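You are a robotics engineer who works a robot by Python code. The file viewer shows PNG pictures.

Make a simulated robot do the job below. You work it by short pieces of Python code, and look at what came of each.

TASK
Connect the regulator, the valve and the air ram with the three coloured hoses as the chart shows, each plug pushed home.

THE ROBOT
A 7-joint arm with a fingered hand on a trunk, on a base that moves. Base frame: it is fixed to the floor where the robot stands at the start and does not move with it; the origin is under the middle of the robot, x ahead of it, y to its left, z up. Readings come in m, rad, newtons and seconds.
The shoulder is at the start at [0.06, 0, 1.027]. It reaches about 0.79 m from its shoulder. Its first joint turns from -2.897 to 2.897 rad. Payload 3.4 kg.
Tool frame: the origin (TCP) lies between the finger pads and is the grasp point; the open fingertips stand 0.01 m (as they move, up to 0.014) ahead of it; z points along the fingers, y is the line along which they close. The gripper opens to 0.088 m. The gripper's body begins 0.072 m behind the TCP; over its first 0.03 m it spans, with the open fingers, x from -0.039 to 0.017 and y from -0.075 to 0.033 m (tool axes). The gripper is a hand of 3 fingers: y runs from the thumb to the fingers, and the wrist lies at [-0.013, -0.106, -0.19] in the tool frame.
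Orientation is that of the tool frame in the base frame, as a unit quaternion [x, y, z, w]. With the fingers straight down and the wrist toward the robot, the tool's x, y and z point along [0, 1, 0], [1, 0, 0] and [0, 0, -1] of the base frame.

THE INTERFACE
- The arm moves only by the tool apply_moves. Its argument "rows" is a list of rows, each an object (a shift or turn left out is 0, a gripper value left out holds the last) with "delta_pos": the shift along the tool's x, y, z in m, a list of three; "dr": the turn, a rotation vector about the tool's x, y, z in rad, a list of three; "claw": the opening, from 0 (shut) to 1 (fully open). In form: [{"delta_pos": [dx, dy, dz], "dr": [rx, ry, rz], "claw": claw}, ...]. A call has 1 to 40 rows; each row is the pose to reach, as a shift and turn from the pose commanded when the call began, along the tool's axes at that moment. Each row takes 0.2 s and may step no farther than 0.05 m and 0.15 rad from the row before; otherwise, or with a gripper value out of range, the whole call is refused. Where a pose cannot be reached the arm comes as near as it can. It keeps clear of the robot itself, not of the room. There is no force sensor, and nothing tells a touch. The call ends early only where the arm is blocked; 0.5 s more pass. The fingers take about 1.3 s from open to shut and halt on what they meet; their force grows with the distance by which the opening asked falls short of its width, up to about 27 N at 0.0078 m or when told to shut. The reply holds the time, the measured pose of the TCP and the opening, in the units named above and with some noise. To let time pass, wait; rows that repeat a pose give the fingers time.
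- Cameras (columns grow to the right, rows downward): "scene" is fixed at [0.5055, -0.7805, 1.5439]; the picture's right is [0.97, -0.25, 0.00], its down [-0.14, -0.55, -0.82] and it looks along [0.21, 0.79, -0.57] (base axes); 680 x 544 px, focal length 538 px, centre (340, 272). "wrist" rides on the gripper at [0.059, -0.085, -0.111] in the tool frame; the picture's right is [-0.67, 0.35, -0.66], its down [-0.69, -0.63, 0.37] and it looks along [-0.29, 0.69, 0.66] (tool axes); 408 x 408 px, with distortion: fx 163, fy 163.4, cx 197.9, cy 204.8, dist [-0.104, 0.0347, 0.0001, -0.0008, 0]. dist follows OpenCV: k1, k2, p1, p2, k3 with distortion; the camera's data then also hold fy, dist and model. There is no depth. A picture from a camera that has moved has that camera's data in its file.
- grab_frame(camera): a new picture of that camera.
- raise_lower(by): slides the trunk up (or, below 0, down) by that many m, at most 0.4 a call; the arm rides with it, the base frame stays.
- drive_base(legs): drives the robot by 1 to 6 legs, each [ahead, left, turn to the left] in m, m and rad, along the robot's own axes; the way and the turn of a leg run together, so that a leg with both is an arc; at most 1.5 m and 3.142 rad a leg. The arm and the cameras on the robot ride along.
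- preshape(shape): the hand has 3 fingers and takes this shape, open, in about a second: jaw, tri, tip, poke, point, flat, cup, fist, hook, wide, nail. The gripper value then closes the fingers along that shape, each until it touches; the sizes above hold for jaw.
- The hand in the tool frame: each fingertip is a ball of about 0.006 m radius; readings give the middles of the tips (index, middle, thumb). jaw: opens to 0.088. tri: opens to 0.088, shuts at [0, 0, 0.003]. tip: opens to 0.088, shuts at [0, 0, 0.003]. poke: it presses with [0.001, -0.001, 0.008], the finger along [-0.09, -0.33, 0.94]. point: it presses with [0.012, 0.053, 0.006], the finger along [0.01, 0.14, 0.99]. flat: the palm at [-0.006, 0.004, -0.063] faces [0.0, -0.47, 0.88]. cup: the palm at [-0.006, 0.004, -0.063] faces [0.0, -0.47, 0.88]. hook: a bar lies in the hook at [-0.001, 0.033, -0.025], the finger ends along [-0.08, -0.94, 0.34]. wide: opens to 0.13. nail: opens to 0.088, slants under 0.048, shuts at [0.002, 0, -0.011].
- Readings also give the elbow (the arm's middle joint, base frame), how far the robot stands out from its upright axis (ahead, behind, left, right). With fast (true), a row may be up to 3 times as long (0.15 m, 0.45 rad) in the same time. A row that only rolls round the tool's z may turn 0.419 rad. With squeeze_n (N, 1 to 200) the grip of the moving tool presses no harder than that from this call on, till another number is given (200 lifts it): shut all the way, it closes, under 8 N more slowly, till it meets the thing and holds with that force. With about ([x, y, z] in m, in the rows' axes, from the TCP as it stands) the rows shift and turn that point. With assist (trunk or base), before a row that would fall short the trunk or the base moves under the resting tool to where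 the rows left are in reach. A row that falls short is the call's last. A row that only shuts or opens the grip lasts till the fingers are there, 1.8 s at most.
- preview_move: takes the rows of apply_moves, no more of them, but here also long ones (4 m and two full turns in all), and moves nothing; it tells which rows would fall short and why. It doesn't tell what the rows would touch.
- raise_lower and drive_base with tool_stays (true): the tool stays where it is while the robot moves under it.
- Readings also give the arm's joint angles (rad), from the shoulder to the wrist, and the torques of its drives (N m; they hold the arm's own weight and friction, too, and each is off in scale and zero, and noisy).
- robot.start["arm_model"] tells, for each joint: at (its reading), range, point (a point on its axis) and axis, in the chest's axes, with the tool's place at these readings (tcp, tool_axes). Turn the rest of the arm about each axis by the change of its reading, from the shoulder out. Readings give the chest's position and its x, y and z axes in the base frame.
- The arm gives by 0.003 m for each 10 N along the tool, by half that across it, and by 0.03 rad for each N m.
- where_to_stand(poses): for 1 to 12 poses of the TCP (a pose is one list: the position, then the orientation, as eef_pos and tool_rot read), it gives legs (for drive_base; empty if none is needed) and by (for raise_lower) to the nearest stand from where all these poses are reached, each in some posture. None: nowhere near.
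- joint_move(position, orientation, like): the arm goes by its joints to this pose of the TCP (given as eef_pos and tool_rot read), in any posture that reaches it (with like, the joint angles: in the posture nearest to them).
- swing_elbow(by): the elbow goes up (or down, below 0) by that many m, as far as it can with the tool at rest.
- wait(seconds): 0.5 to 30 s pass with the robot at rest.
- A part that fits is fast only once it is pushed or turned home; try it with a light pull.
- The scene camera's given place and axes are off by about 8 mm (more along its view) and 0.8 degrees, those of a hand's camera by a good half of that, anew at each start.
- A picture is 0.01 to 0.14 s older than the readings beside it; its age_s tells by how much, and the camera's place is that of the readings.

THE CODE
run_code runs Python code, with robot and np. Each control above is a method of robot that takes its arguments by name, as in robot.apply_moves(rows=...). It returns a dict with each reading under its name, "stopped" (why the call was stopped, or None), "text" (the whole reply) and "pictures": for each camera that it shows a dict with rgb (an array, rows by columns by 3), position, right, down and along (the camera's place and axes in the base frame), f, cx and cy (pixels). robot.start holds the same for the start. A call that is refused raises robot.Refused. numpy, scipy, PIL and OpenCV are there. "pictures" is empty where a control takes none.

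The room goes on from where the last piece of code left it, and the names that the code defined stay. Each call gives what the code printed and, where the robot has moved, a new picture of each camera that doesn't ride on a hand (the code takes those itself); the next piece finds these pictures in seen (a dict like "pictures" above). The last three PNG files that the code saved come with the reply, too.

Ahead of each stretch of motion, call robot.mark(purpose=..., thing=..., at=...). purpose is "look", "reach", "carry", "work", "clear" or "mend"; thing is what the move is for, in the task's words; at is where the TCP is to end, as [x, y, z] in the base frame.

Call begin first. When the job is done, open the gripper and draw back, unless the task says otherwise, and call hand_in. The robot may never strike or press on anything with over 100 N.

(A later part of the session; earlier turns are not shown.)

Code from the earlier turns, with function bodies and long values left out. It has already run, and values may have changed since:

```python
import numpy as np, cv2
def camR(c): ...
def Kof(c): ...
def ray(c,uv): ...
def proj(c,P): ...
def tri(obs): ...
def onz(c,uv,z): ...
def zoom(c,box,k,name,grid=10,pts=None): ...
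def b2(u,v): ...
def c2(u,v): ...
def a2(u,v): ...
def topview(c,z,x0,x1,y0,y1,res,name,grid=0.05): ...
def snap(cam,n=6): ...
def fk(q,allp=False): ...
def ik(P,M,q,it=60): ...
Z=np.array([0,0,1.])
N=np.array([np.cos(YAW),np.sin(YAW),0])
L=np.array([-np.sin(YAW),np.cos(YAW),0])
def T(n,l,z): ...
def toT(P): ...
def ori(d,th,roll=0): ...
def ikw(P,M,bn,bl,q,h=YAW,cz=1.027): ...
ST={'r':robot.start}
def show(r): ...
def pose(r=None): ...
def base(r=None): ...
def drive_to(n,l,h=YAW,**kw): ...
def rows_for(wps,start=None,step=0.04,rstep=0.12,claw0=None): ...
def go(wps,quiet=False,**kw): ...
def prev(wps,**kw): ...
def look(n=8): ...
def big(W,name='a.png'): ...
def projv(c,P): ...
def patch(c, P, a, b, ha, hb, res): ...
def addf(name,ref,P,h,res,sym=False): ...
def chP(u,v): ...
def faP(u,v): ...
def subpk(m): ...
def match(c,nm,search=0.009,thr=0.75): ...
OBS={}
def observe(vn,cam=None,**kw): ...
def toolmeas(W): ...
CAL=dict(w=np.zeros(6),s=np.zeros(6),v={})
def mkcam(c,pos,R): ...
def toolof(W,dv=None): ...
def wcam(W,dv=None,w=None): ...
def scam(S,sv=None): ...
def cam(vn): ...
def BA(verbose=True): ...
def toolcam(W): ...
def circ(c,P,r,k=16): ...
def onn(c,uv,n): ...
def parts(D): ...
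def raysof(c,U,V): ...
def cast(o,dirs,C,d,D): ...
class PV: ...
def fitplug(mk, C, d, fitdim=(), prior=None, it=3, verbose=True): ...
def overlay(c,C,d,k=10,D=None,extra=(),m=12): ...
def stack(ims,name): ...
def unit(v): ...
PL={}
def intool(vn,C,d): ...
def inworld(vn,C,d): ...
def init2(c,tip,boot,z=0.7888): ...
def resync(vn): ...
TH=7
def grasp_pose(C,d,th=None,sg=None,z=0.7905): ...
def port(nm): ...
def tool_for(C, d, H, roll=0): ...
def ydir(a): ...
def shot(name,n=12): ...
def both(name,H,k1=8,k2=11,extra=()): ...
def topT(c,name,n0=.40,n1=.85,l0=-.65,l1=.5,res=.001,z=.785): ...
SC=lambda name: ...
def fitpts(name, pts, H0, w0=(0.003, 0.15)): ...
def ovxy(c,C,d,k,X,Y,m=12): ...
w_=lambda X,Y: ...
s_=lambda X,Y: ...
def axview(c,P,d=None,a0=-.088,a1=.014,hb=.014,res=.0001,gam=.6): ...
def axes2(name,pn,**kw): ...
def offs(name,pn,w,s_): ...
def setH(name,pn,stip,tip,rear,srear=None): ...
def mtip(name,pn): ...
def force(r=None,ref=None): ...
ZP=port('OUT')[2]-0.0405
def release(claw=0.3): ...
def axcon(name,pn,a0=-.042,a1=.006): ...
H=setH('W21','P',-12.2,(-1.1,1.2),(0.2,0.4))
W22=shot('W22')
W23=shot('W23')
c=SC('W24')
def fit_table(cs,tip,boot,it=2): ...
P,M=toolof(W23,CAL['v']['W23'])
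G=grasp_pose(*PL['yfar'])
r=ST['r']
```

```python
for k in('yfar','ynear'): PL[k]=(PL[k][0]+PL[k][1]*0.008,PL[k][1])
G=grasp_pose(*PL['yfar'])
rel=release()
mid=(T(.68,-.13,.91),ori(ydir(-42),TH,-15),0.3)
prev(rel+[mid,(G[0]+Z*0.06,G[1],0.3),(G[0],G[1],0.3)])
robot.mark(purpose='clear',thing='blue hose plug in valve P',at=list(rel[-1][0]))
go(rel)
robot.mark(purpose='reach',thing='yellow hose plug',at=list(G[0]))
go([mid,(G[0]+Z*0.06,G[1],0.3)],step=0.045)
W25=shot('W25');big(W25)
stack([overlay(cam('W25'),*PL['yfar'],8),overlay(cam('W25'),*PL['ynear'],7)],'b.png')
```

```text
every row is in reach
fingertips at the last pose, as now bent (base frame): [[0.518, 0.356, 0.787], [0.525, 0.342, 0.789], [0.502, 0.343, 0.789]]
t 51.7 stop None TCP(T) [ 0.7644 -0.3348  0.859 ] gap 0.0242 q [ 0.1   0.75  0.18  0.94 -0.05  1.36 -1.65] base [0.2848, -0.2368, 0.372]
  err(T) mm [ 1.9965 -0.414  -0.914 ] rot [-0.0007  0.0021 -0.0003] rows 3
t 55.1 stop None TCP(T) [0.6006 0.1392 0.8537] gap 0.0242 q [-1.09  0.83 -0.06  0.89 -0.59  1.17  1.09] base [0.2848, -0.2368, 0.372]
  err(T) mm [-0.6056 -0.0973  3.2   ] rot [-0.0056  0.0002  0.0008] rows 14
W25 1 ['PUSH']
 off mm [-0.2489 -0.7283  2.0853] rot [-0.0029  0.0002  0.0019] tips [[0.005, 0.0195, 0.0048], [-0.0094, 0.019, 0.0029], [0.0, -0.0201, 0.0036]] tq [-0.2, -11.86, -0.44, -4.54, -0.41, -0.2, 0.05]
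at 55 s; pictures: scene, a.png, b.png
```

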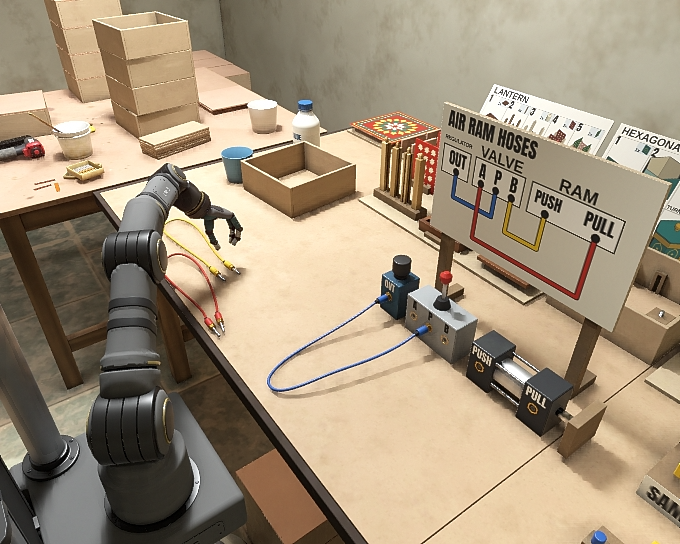

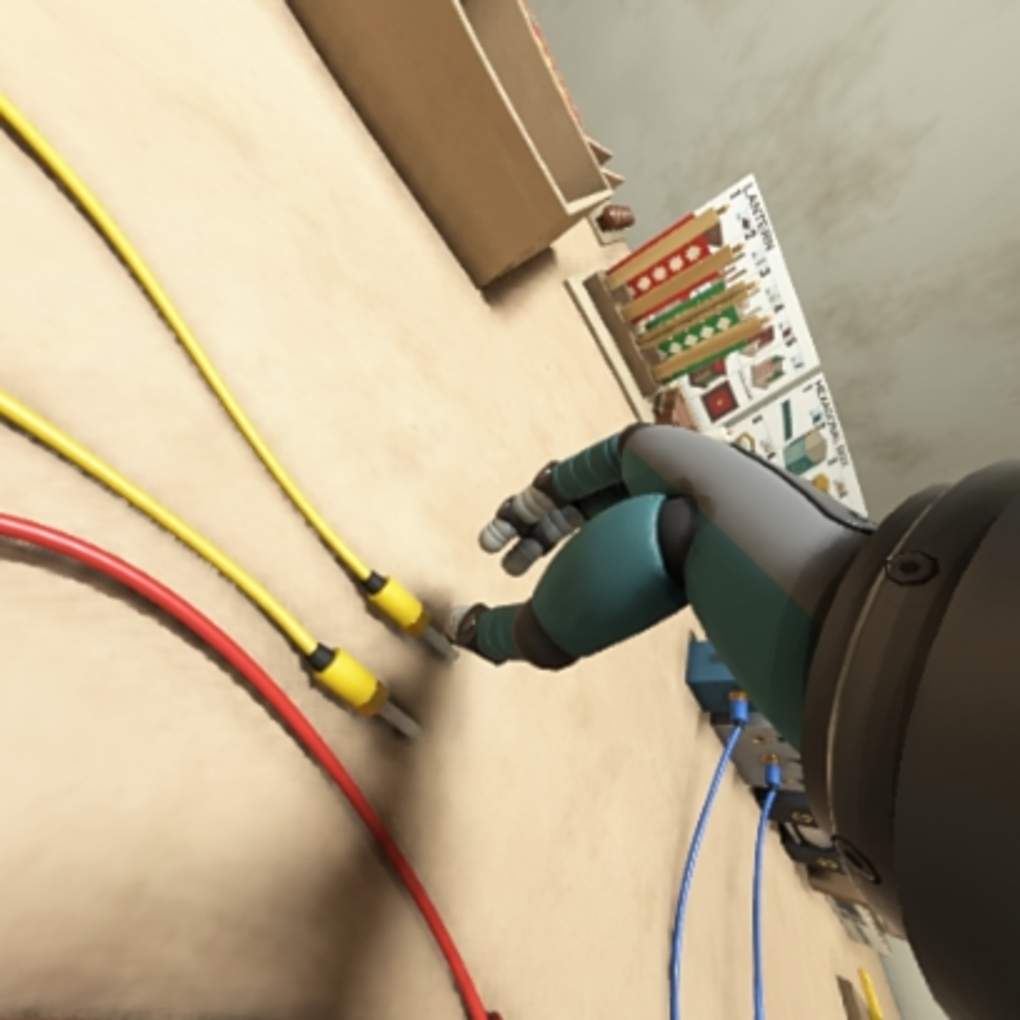

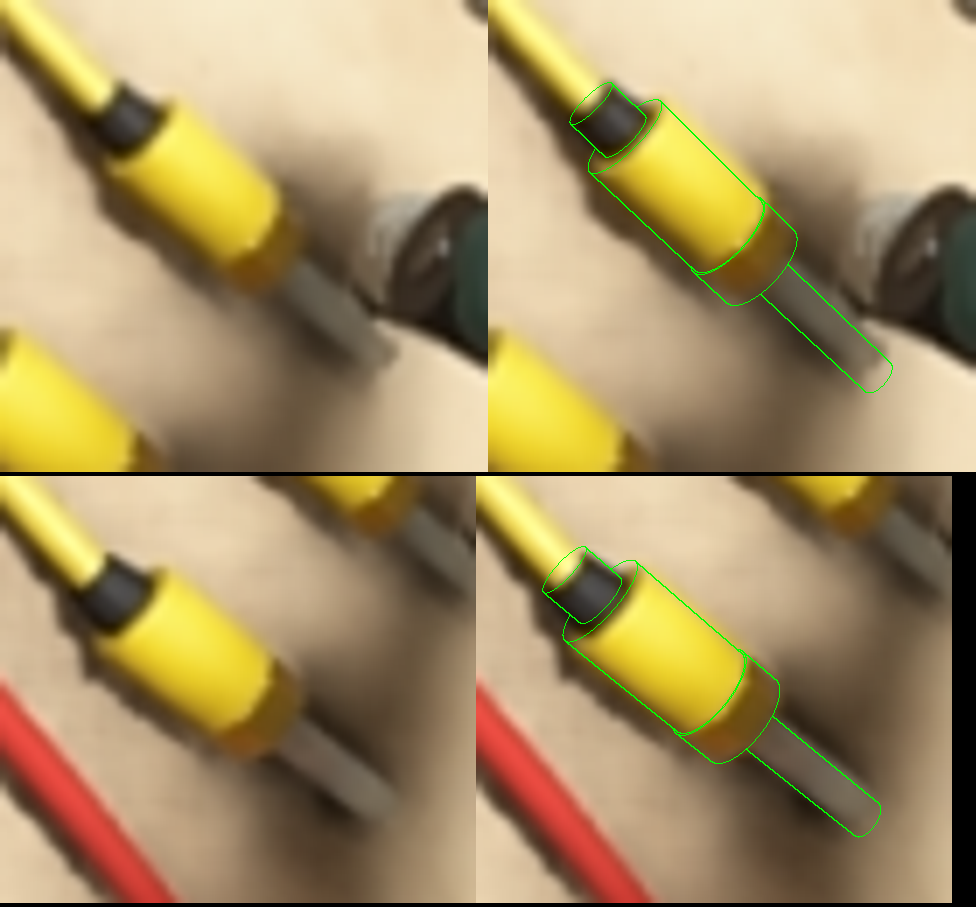

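```python
OBS.pop(('W25','PUSH'),None);CAL['v']['W25']=np.zeros(6)
c=cam('W25');C,d=PL['yfar']
C,d,D=fitplug(lambda C,d:[PV(c,C,d,ss=3)],C+N*.001,d,it=2,prior=lambda C,d:np.array([(C[2]-ZP)/2e-5,d[2]/5e-4]))
print(toT(C),toT(d),toT(PL['yfar'][0]),toT(PL['yfar'][1]));stack([overlay(c,C,d,8)],'a.png')
assert np.linalg.norm(C-PL['yfar'][0])<.003
PL['yfar']=(C,d);resync('W25')
G=grasp_pose(C,d,z=0.7899)
go([(G[0]+Z*0.022,G[1],0.3),(G[0]+Z*0.007,G[1],0.3),(G[0],G[1],0.3),(G[0],G[1],0.3),(G[0],G[1],0.0)],squeeze_n=16)
W26=shot('W26')
H2=intool('W26',C,d);print(H2);both('W26',H2)
```

```text
rms [np.float64(11.9)] sd mm [0.0331 0.0201 0.0189 0.0282 0.0142] {}
[0.6038 0.1195 0.7898] [ 0.1166 -0.9932  0.0001] [0.6027 0.1195 0.7897] [ 0.0884 -0.9961 -0.0001]
t 57.7 stop None TCP(T) [0.6033 0.1402 0.7894] gap 0.0112 q [-1.09  0.88 -0.08  1.02 -0.61  1.01  1.17] base [0.2848, -0.2368, 0.372]
  err(T) mm [ 1.5695  0.9811 -0.5   ] rot [ 0.0027  0.0005 -0.0031] rows 6
W26 0 []
 off mm [ 1.0174  0.7347 -0.1653] rot [ 0.0036  0.0003 -0.0018] tips [[0.005, 0.0106, 0.0034], [-0.0085, 0.011, 0.0027], [-0.0003, -0.0116, 0.0018]] tq [-0.45, -9.31, 0.55, -2.73, 0.42, 0.11, -0.08]
(array([-0.0203, -0.0014,  0.0024]), array([-0.993 ,  0.0018,  0.1182]))
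at 58 s; pictures: scene, a.png, b.png
```

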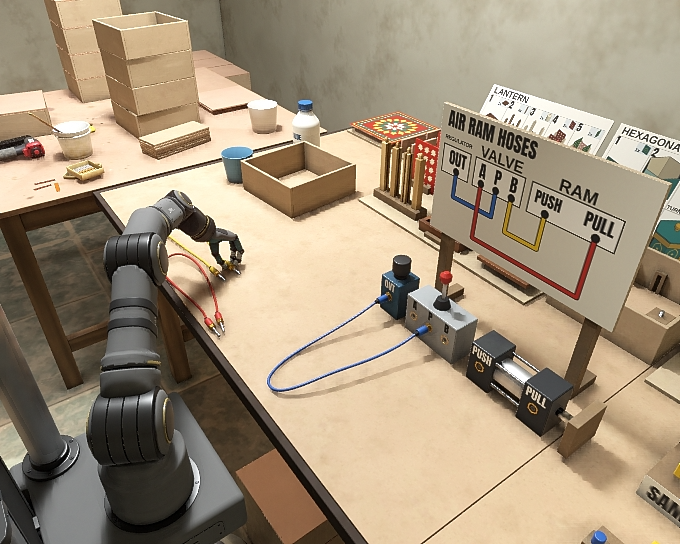

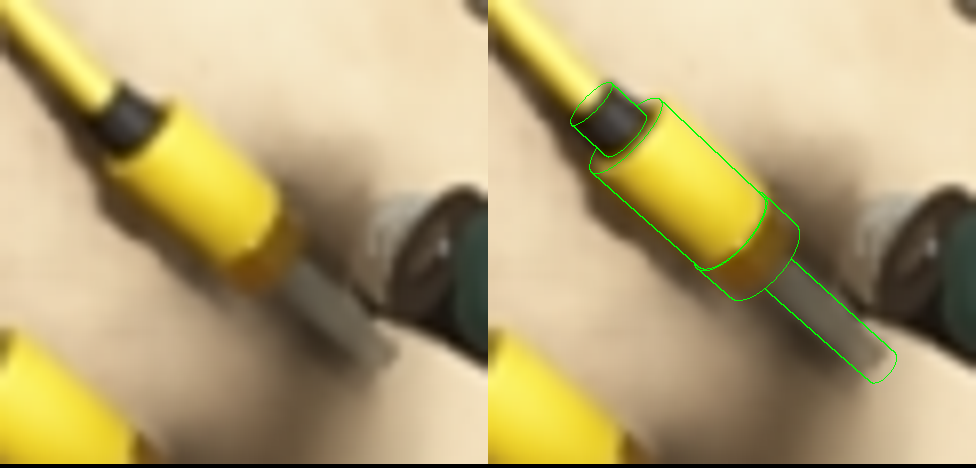

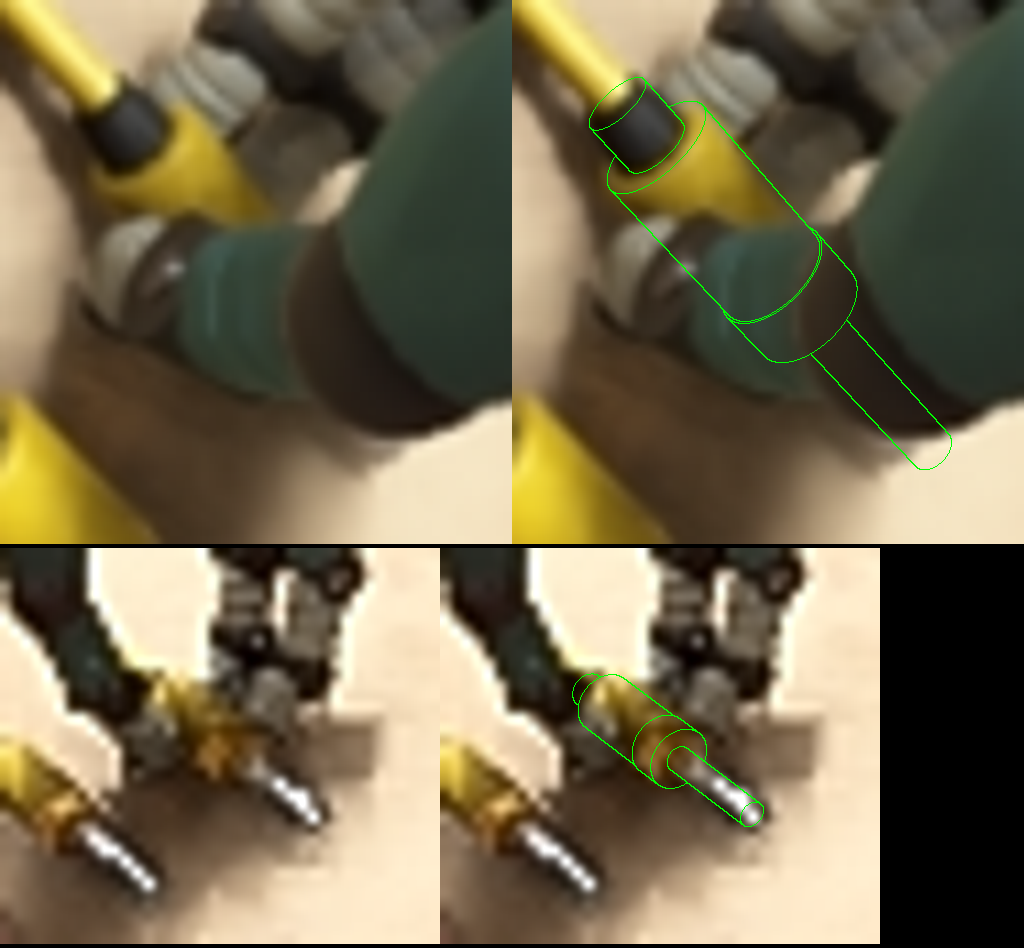

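```python
H=(np.array([-0.0197,-0.0012,0.0045]),unit([-0.987,-0.025,0.16]))
robot.mark(purpose='carry',thing='yellow hose plug to valve B',at=list(tool_for(port('B'),N,H,-18)[0]))
P,M=ST['cmd']
wp=[(P+Z*0.012,M,0),tool_for(T(.635,.115,.835),ydir(-79),H),tool_for(T(.70,.085,.85),ydir(-70),H),tool_for(T(.735,.01,.865),ydir(-66),H),tool_for(T(.735,-.09,.88),ydir(-62),H,-5)]
prev(wp)
go(wp,step=0.03,rstep=0.1)
W27=shot('W27');big(W27,'c.png');both('W27',H);topT(SC('W27'),'a.png',n1=.9)
```

```text
every row is in reach
fingertips at the last pose, as now bent (base frame): [[0.706, 0.205, 0.874], [0.718, 0.198, 0.876], [0.696, 0.186, 0.878]]
t 60.9 stop None TCP(T) [ 0.7266 -0.0695  0.8778] gap 0.0085 q [-0.37  0.49  0.18  1.35 -0.29  0.76  0.09] base [0.2848, -0.2368, 0.372]
  err(T) mm [ 0.3514  2.2652 -3.4237] rot [ 0.005  -0.     -0.0024] rows 13
W27 4 ['A', 'lOUT', 'lA', 'lP']
 off mm [ 0.1373  1.538  -3.4477] rot [ 0.0041  0.0003 -0.002 ] tips [[0.0054, 0.01, 0.0034], [-0.0085, 0.0106, 0.0038], [0.0014, -0.0113, 0.0014]] tq [0.42, -9.87, 0.62, -5.2, -0.04, -0.28, -0.03]
at 61 s; pictures: scene, c.png, b.png, a.png
```

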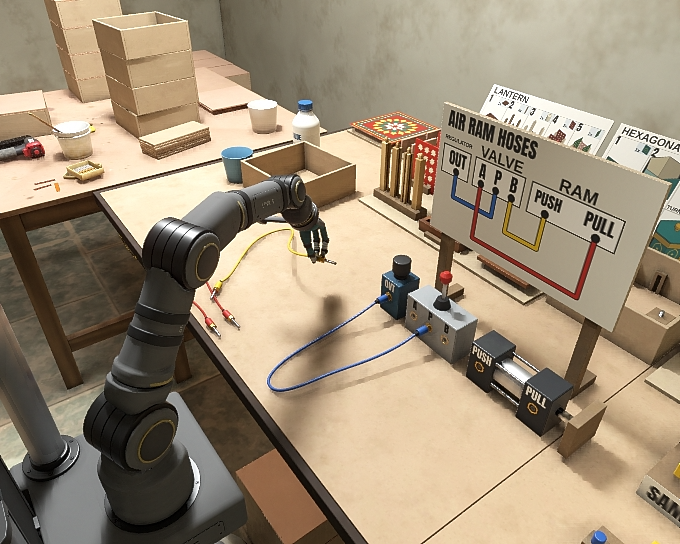

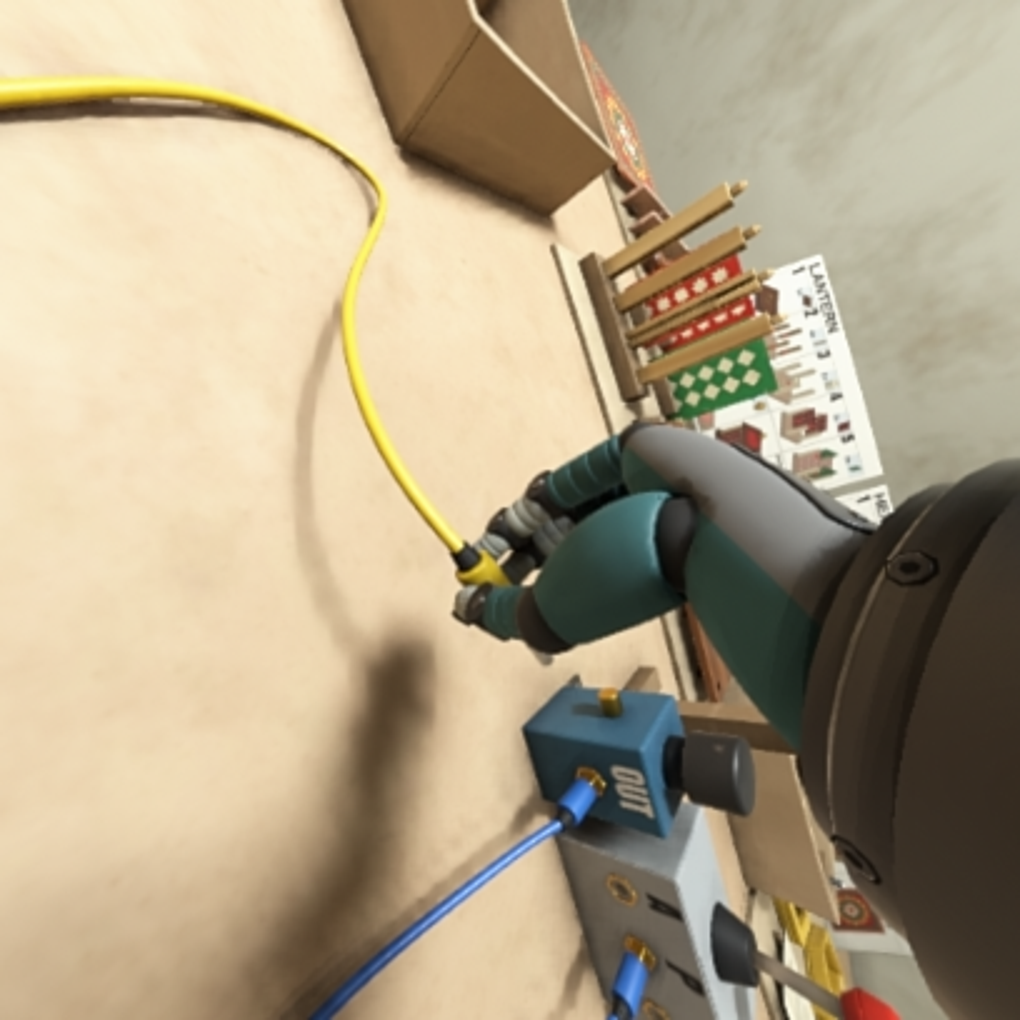

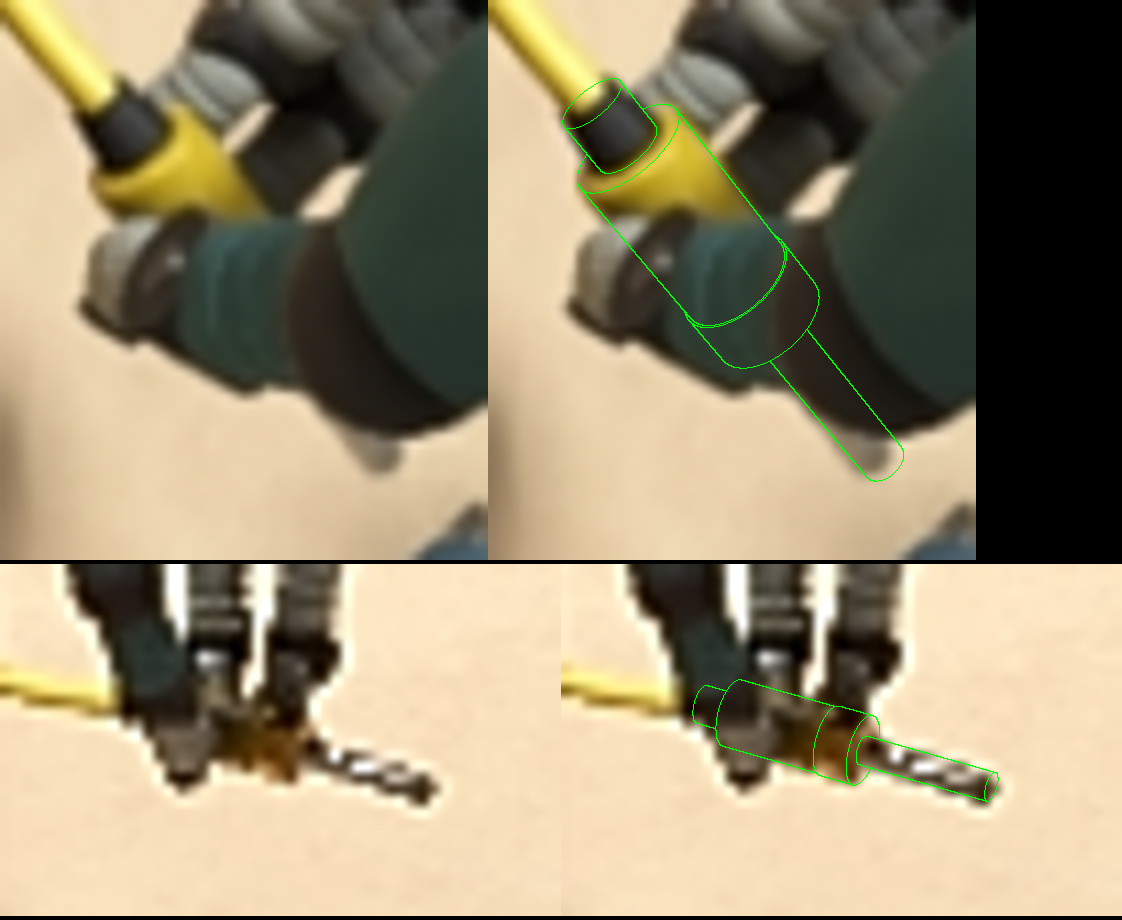

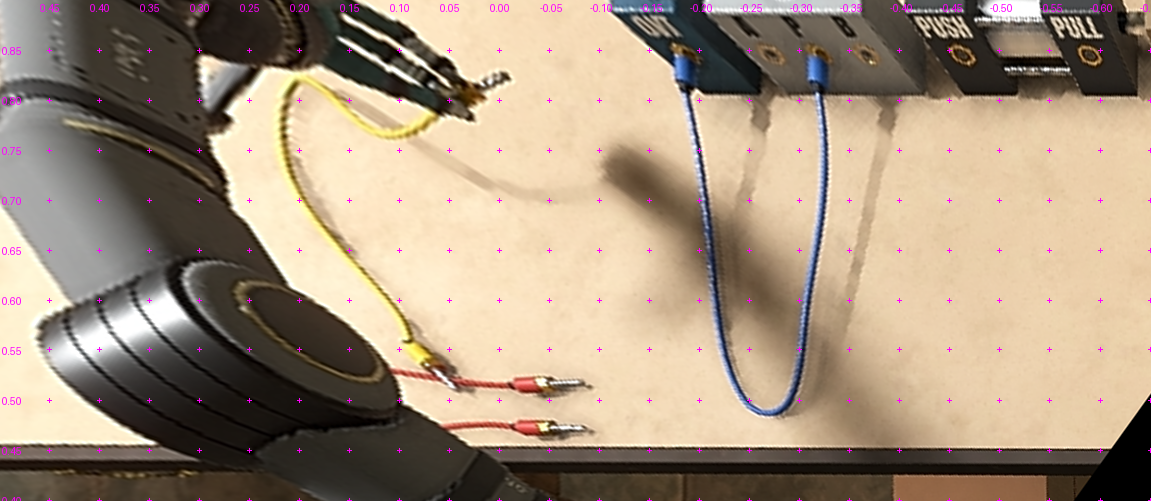

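```python
r=drive_to(0.176,-0.425)
print(toT(np.r_[base()[0],0]),np.degrees(base()[1]))
RO=-30
wp=[tool_for(T(.735,-.28,.885),ydir(-42),H,-18),tool_for(T(.745,-.385,.868),ydir(-18),H,RO)]
prev(wp+[tool_for(port('B')-N*.042,N,H,-18),tool_for(port('B')+N*.012,N,H,-18)])
go(wp,step=0.03,rstep=0.1)
W28=shot('W28');big(W28,'c.png');both('W28',H);topT(SC('W28'),'a.png',n1=.9)
```

```text
t 62.3 stop None TCP(T) [ 0.7226 -0.1731  0.8783] gap 0.0085 q [-0.37  0.49  0.18  1.34 -0.3   0.77  0.09] base [0.3174, -0.3377, 0.373]
[ 0.1745 -0.4293  0.    ] 21.420500149628722
every row is in reach
fingertips at the last pose, as now bent (base frame): [[0.879, -0.079, 0.824], [0.893, -0.073, 0.826], [0.891, -0.095, 0.832]]
t 65.0 stop None TCP(T) [ 0.7246 -0.3778  0.8683] gap 0.0083 q [ 0.12  0.6   0.35  1.17 -0.14  1.24 -1.16] base [0.3174, -0.3375, 0.373]
  err(T) mm [-1.6012 -0.2015 -0.4685] rot [-0.0037  0.0016 -0.0001] rows 10
W28 4 ['lOUT', 'lB', 'PUSH', 'lPUSH']
 off mm [-0.903  -0.5203 -1.0845] rot [-0.0035  0.0025 -0.0001] tips [[0.0043, 0.0112, 0.0034], [-0.0085, 0.0106, 0.0038], [0.0009, -0.0113, 0.0033]] tq [-0.06, -9.79, 0.86, -4.69, -0.08, -0.02, -0.04]
at 65 s; pictures: scene, c.png, b.png, a.png
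```

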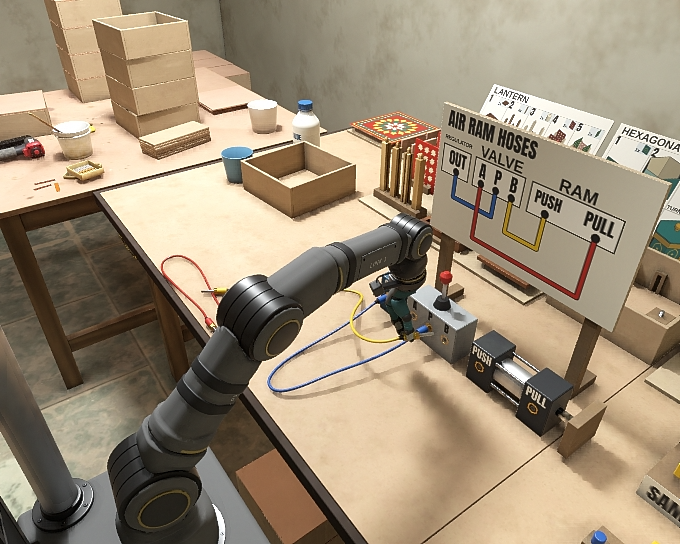

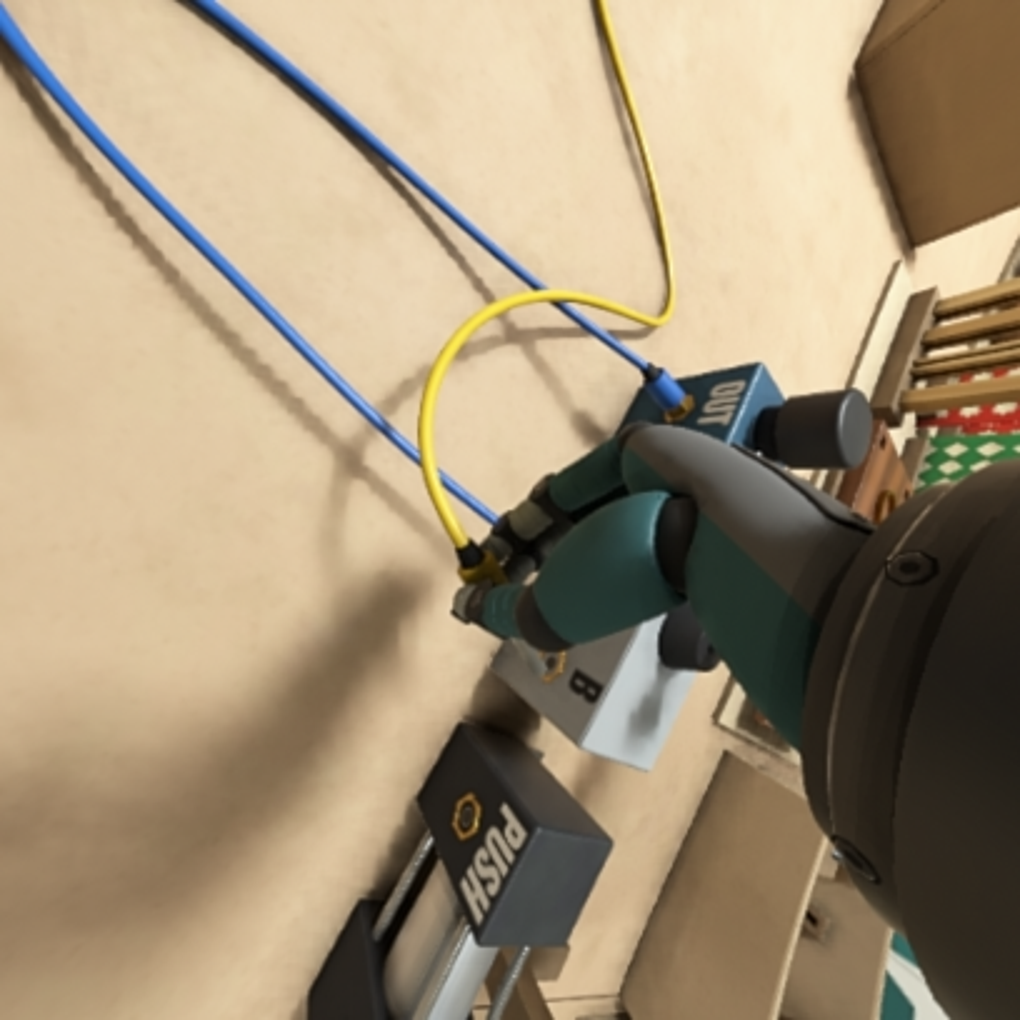

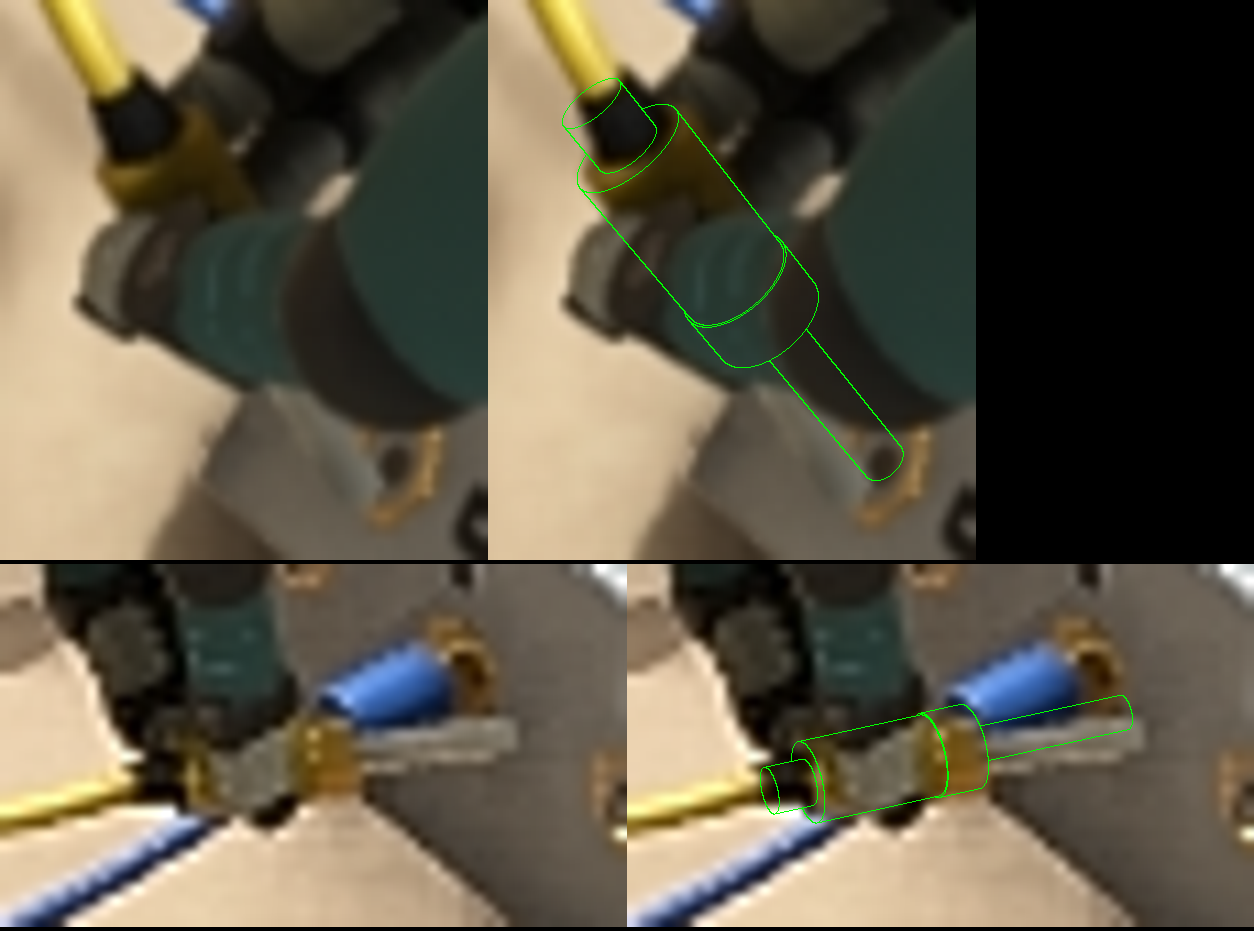

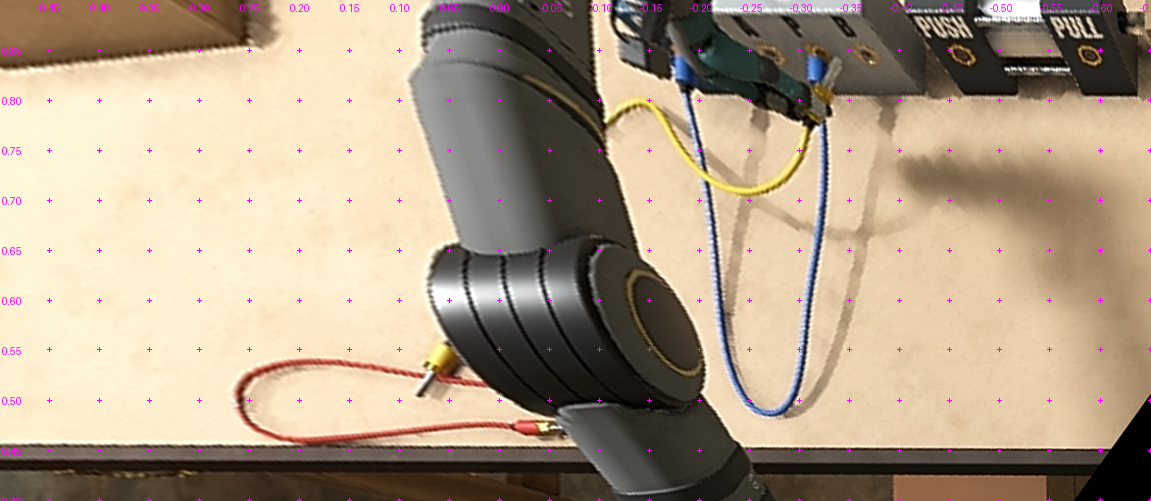

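```python
def pk(name,H,k1=8,k2=11,y2=None):
    Cw=inworld(name,*H);h=overlay(cam(name),*Cw,k1).shape[0]+4
    return (lambda X,Y:ovxy(cam(name),*Cw,k1,X,Y)),(lambda X,Y:ovxy(SC(name),*Cw,k2,X,Y-h))
w_,s_=pk('W28',H)
Hn=fitpts('W28',[('s',.029,s_(515,735),.3),('s',0,s_(357,757),.3),('s',-.037,s_(135,781),.5),('w',.027,w_(360,488),.6),('w',-.037,w_(113,86),.4),('w',-.03,w_(143,140),.5)],H,w0=(.004,.3))
print(Hn)
def contacts(Hn,r):
    for f in r['fingertips']:
        v=np.array(f)-Hn[0];s_=v@Hn[1];v=v-s_*Hn[1];print('s %.1f dist %.1f angle(+ = tip beyond the axis) %.0f'%(s_*1e3,np.linalg.norm(v)*1e3,np.degrees(np.arctan2(v[2],abs(v[1])))))
contacts(Hn,W28['r']);both('W28',Hn);H=Hn
```

```text
res [-0.2 -0.4 -2.   0.2  0.8  1.4 -0.5  0.4  0.7  1.   0.5 -0.3  0.  -0.5  0.4 -0.5  0.1]
(array([-0.0196, -0.0033,  0.0062]), array([-0.9676, -0.1628,  0.1927]))
s -26.0 dist 10.5 angle(+ = tip beyond the axis) 12
s -13.5 dist 11.8 angle(+ = tip beyond the axis) 1
s -19.1 dist 11.4 angle(+ = tip beyond the axis) 4
at 65 s; pictures: b.png
```

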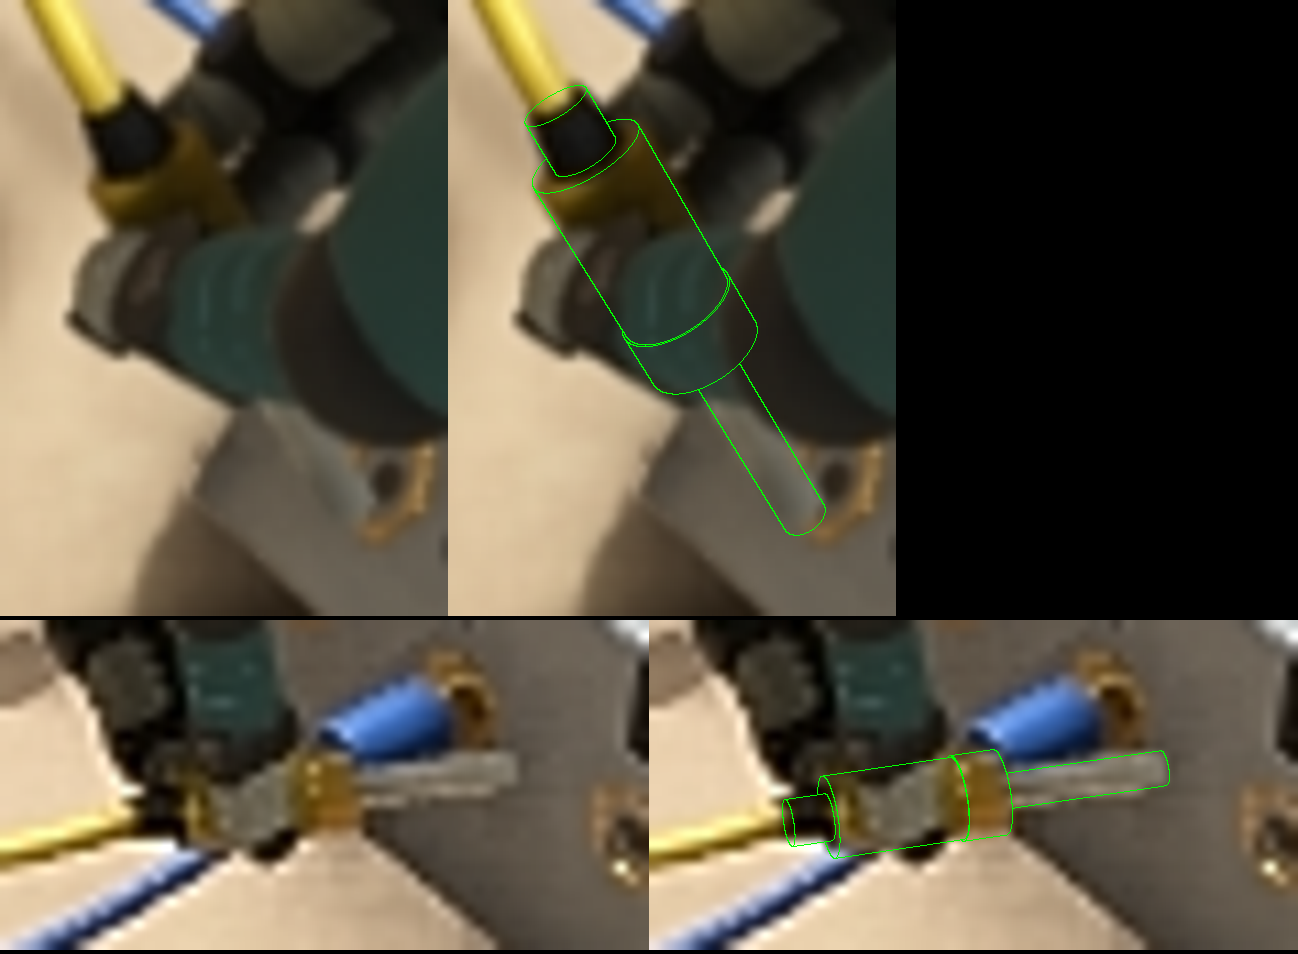

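```python
resync('W28');RO=-16
go([tool_for(T(.755,-.398,.848),ydir(-10),H,-22)+(0.0,),tool_for(port('B')-N*.044,N,H,RO)+(0.0,)],step=0.015,rstep=0.08,squeeze_n=23)
W29=shot('W29');big(W29,'c.png');both('W29',H,extra=[port('B')]);axes2('W29','B');mtip('W29','B')
```

```text
t 67.1 stop None TCP(T) [ 0.7418 -0.3995  0.8346] gap 0.0078 q [ 0.36  0.75  0.52  1.11  0.04  1.28 -1.79] base [0.3174, -0.3375, 0.373]
  err(T) mm [ 0.3978 -1.3161  1.9796] rot [ 0.0065 -0.0004 -0.0007] rows 7
W29 4 ['B', 'lP', 'lB', 'PUSH']
 off mm [ 0.3556 -0.3822  1.0726] rot [ 0.0061 -0.0011  0.0002] tips [[0.003, 0.01, 0.0029], [-0.0096, 0.009, 0.0032], [0.0009, -0.0108, 0.0024]] tq [-0.2, -10.33, 1.59, -4.56, 0.3, 0.07, 0.03]
w down [ 0.     -0.8752 -0.4837] s down [ 0.     -0.8115 -0.5843]
model tip [-14.3935  -0.3555   1.1689] [1.     0.0002 0.0011]
at 68 s; pictures: scene, c.png, b.png, a.png
```

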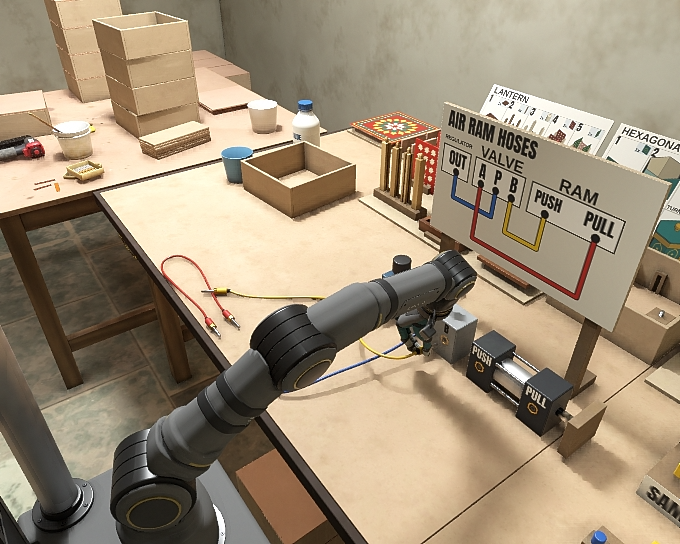

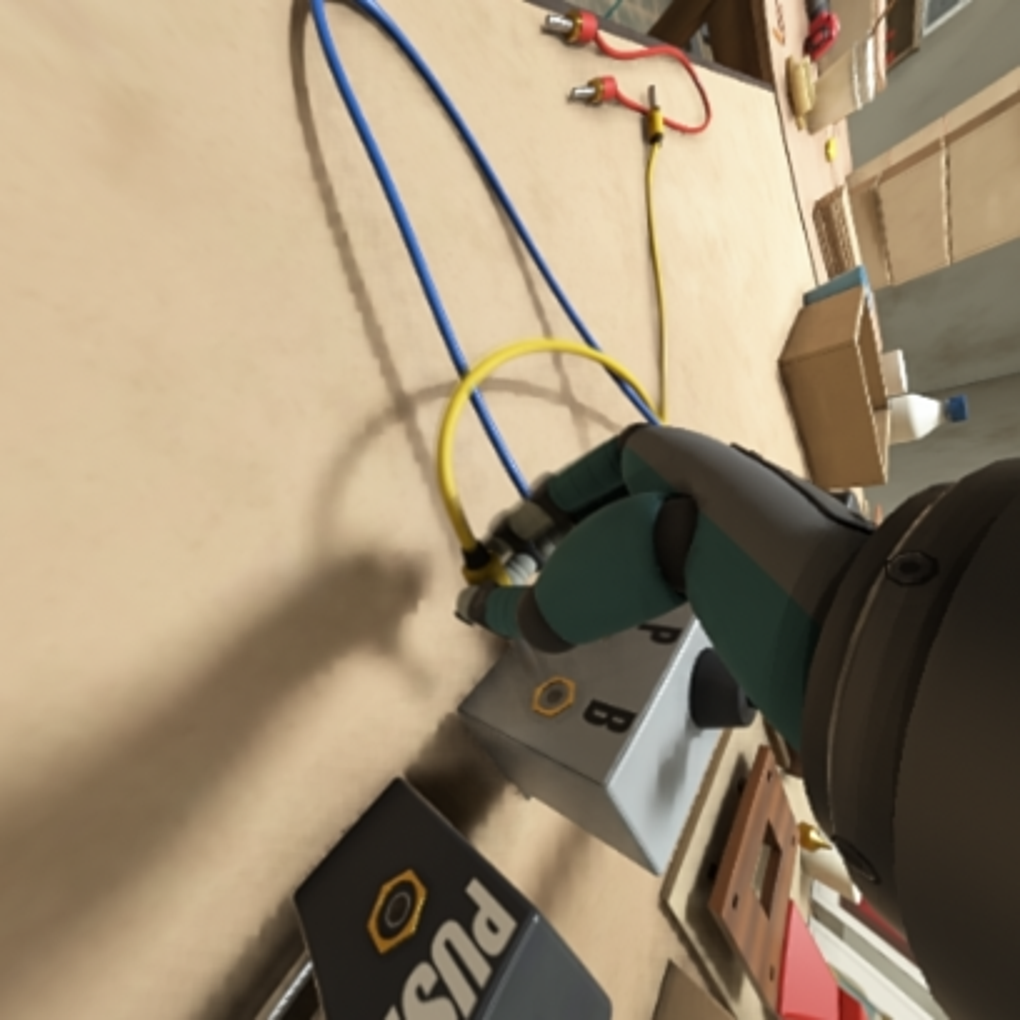

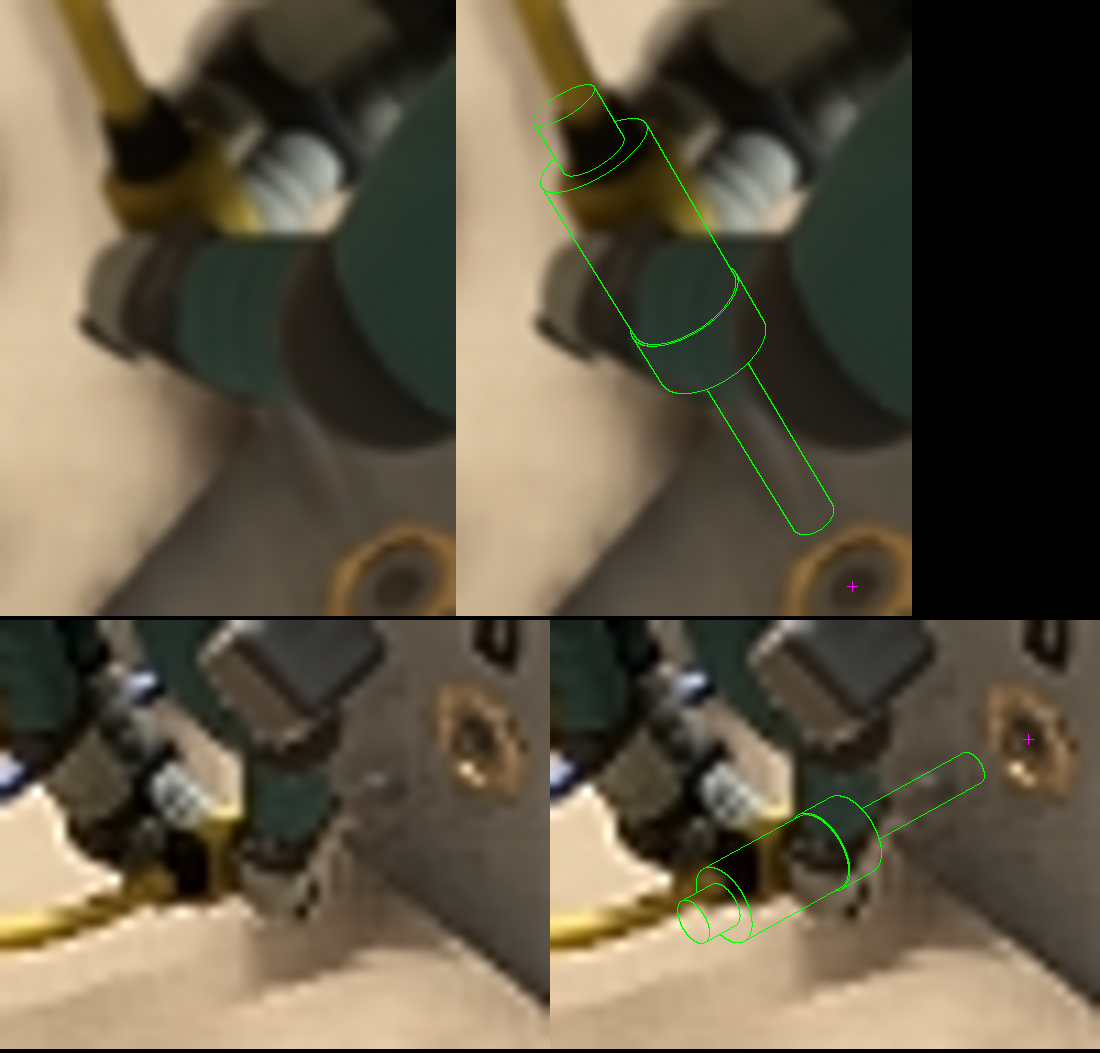

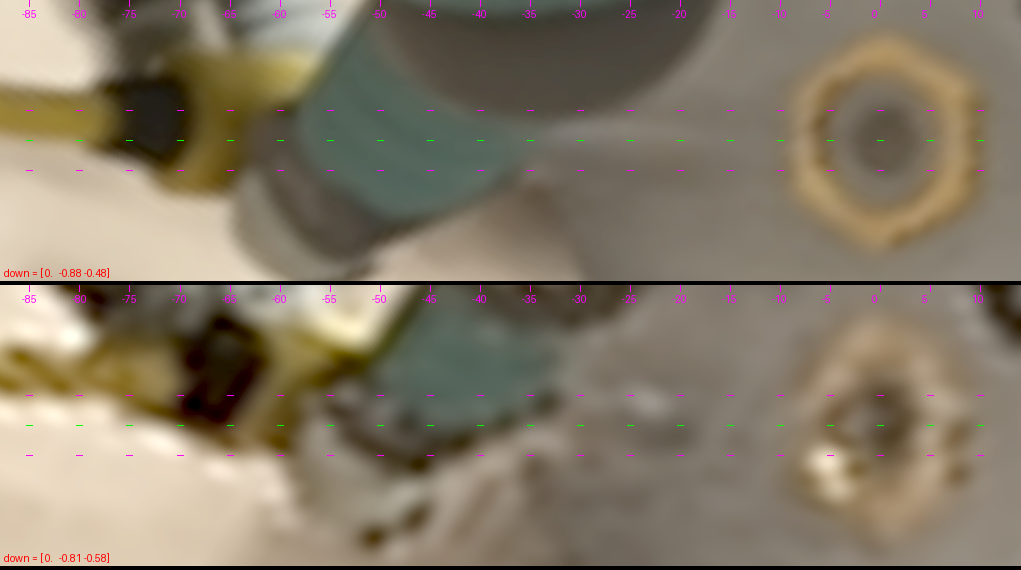

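```python
ZTAB=0.7830
a=topT(cam('W29'),None,.66,.82,-.50,-.30,.0002,ZTAB)
stack([a],'a.png')
axcon('W29','B',a0=-.046,a1=.004)
ims=[topT(cam(v),None,.70,.82,-.46,-.22,.0004,ZTAB) for v in('W27','W21','W22')]+[topT(SC('W27'),None,.70,.82,-.46,-.22,.0004,ZTAB)]
stack([np.hstack(ims[:2]),np.hstack(ims[2:])],'c.png')
```

```text
at 68 s; pictures: a.png, b.png, c.png
```

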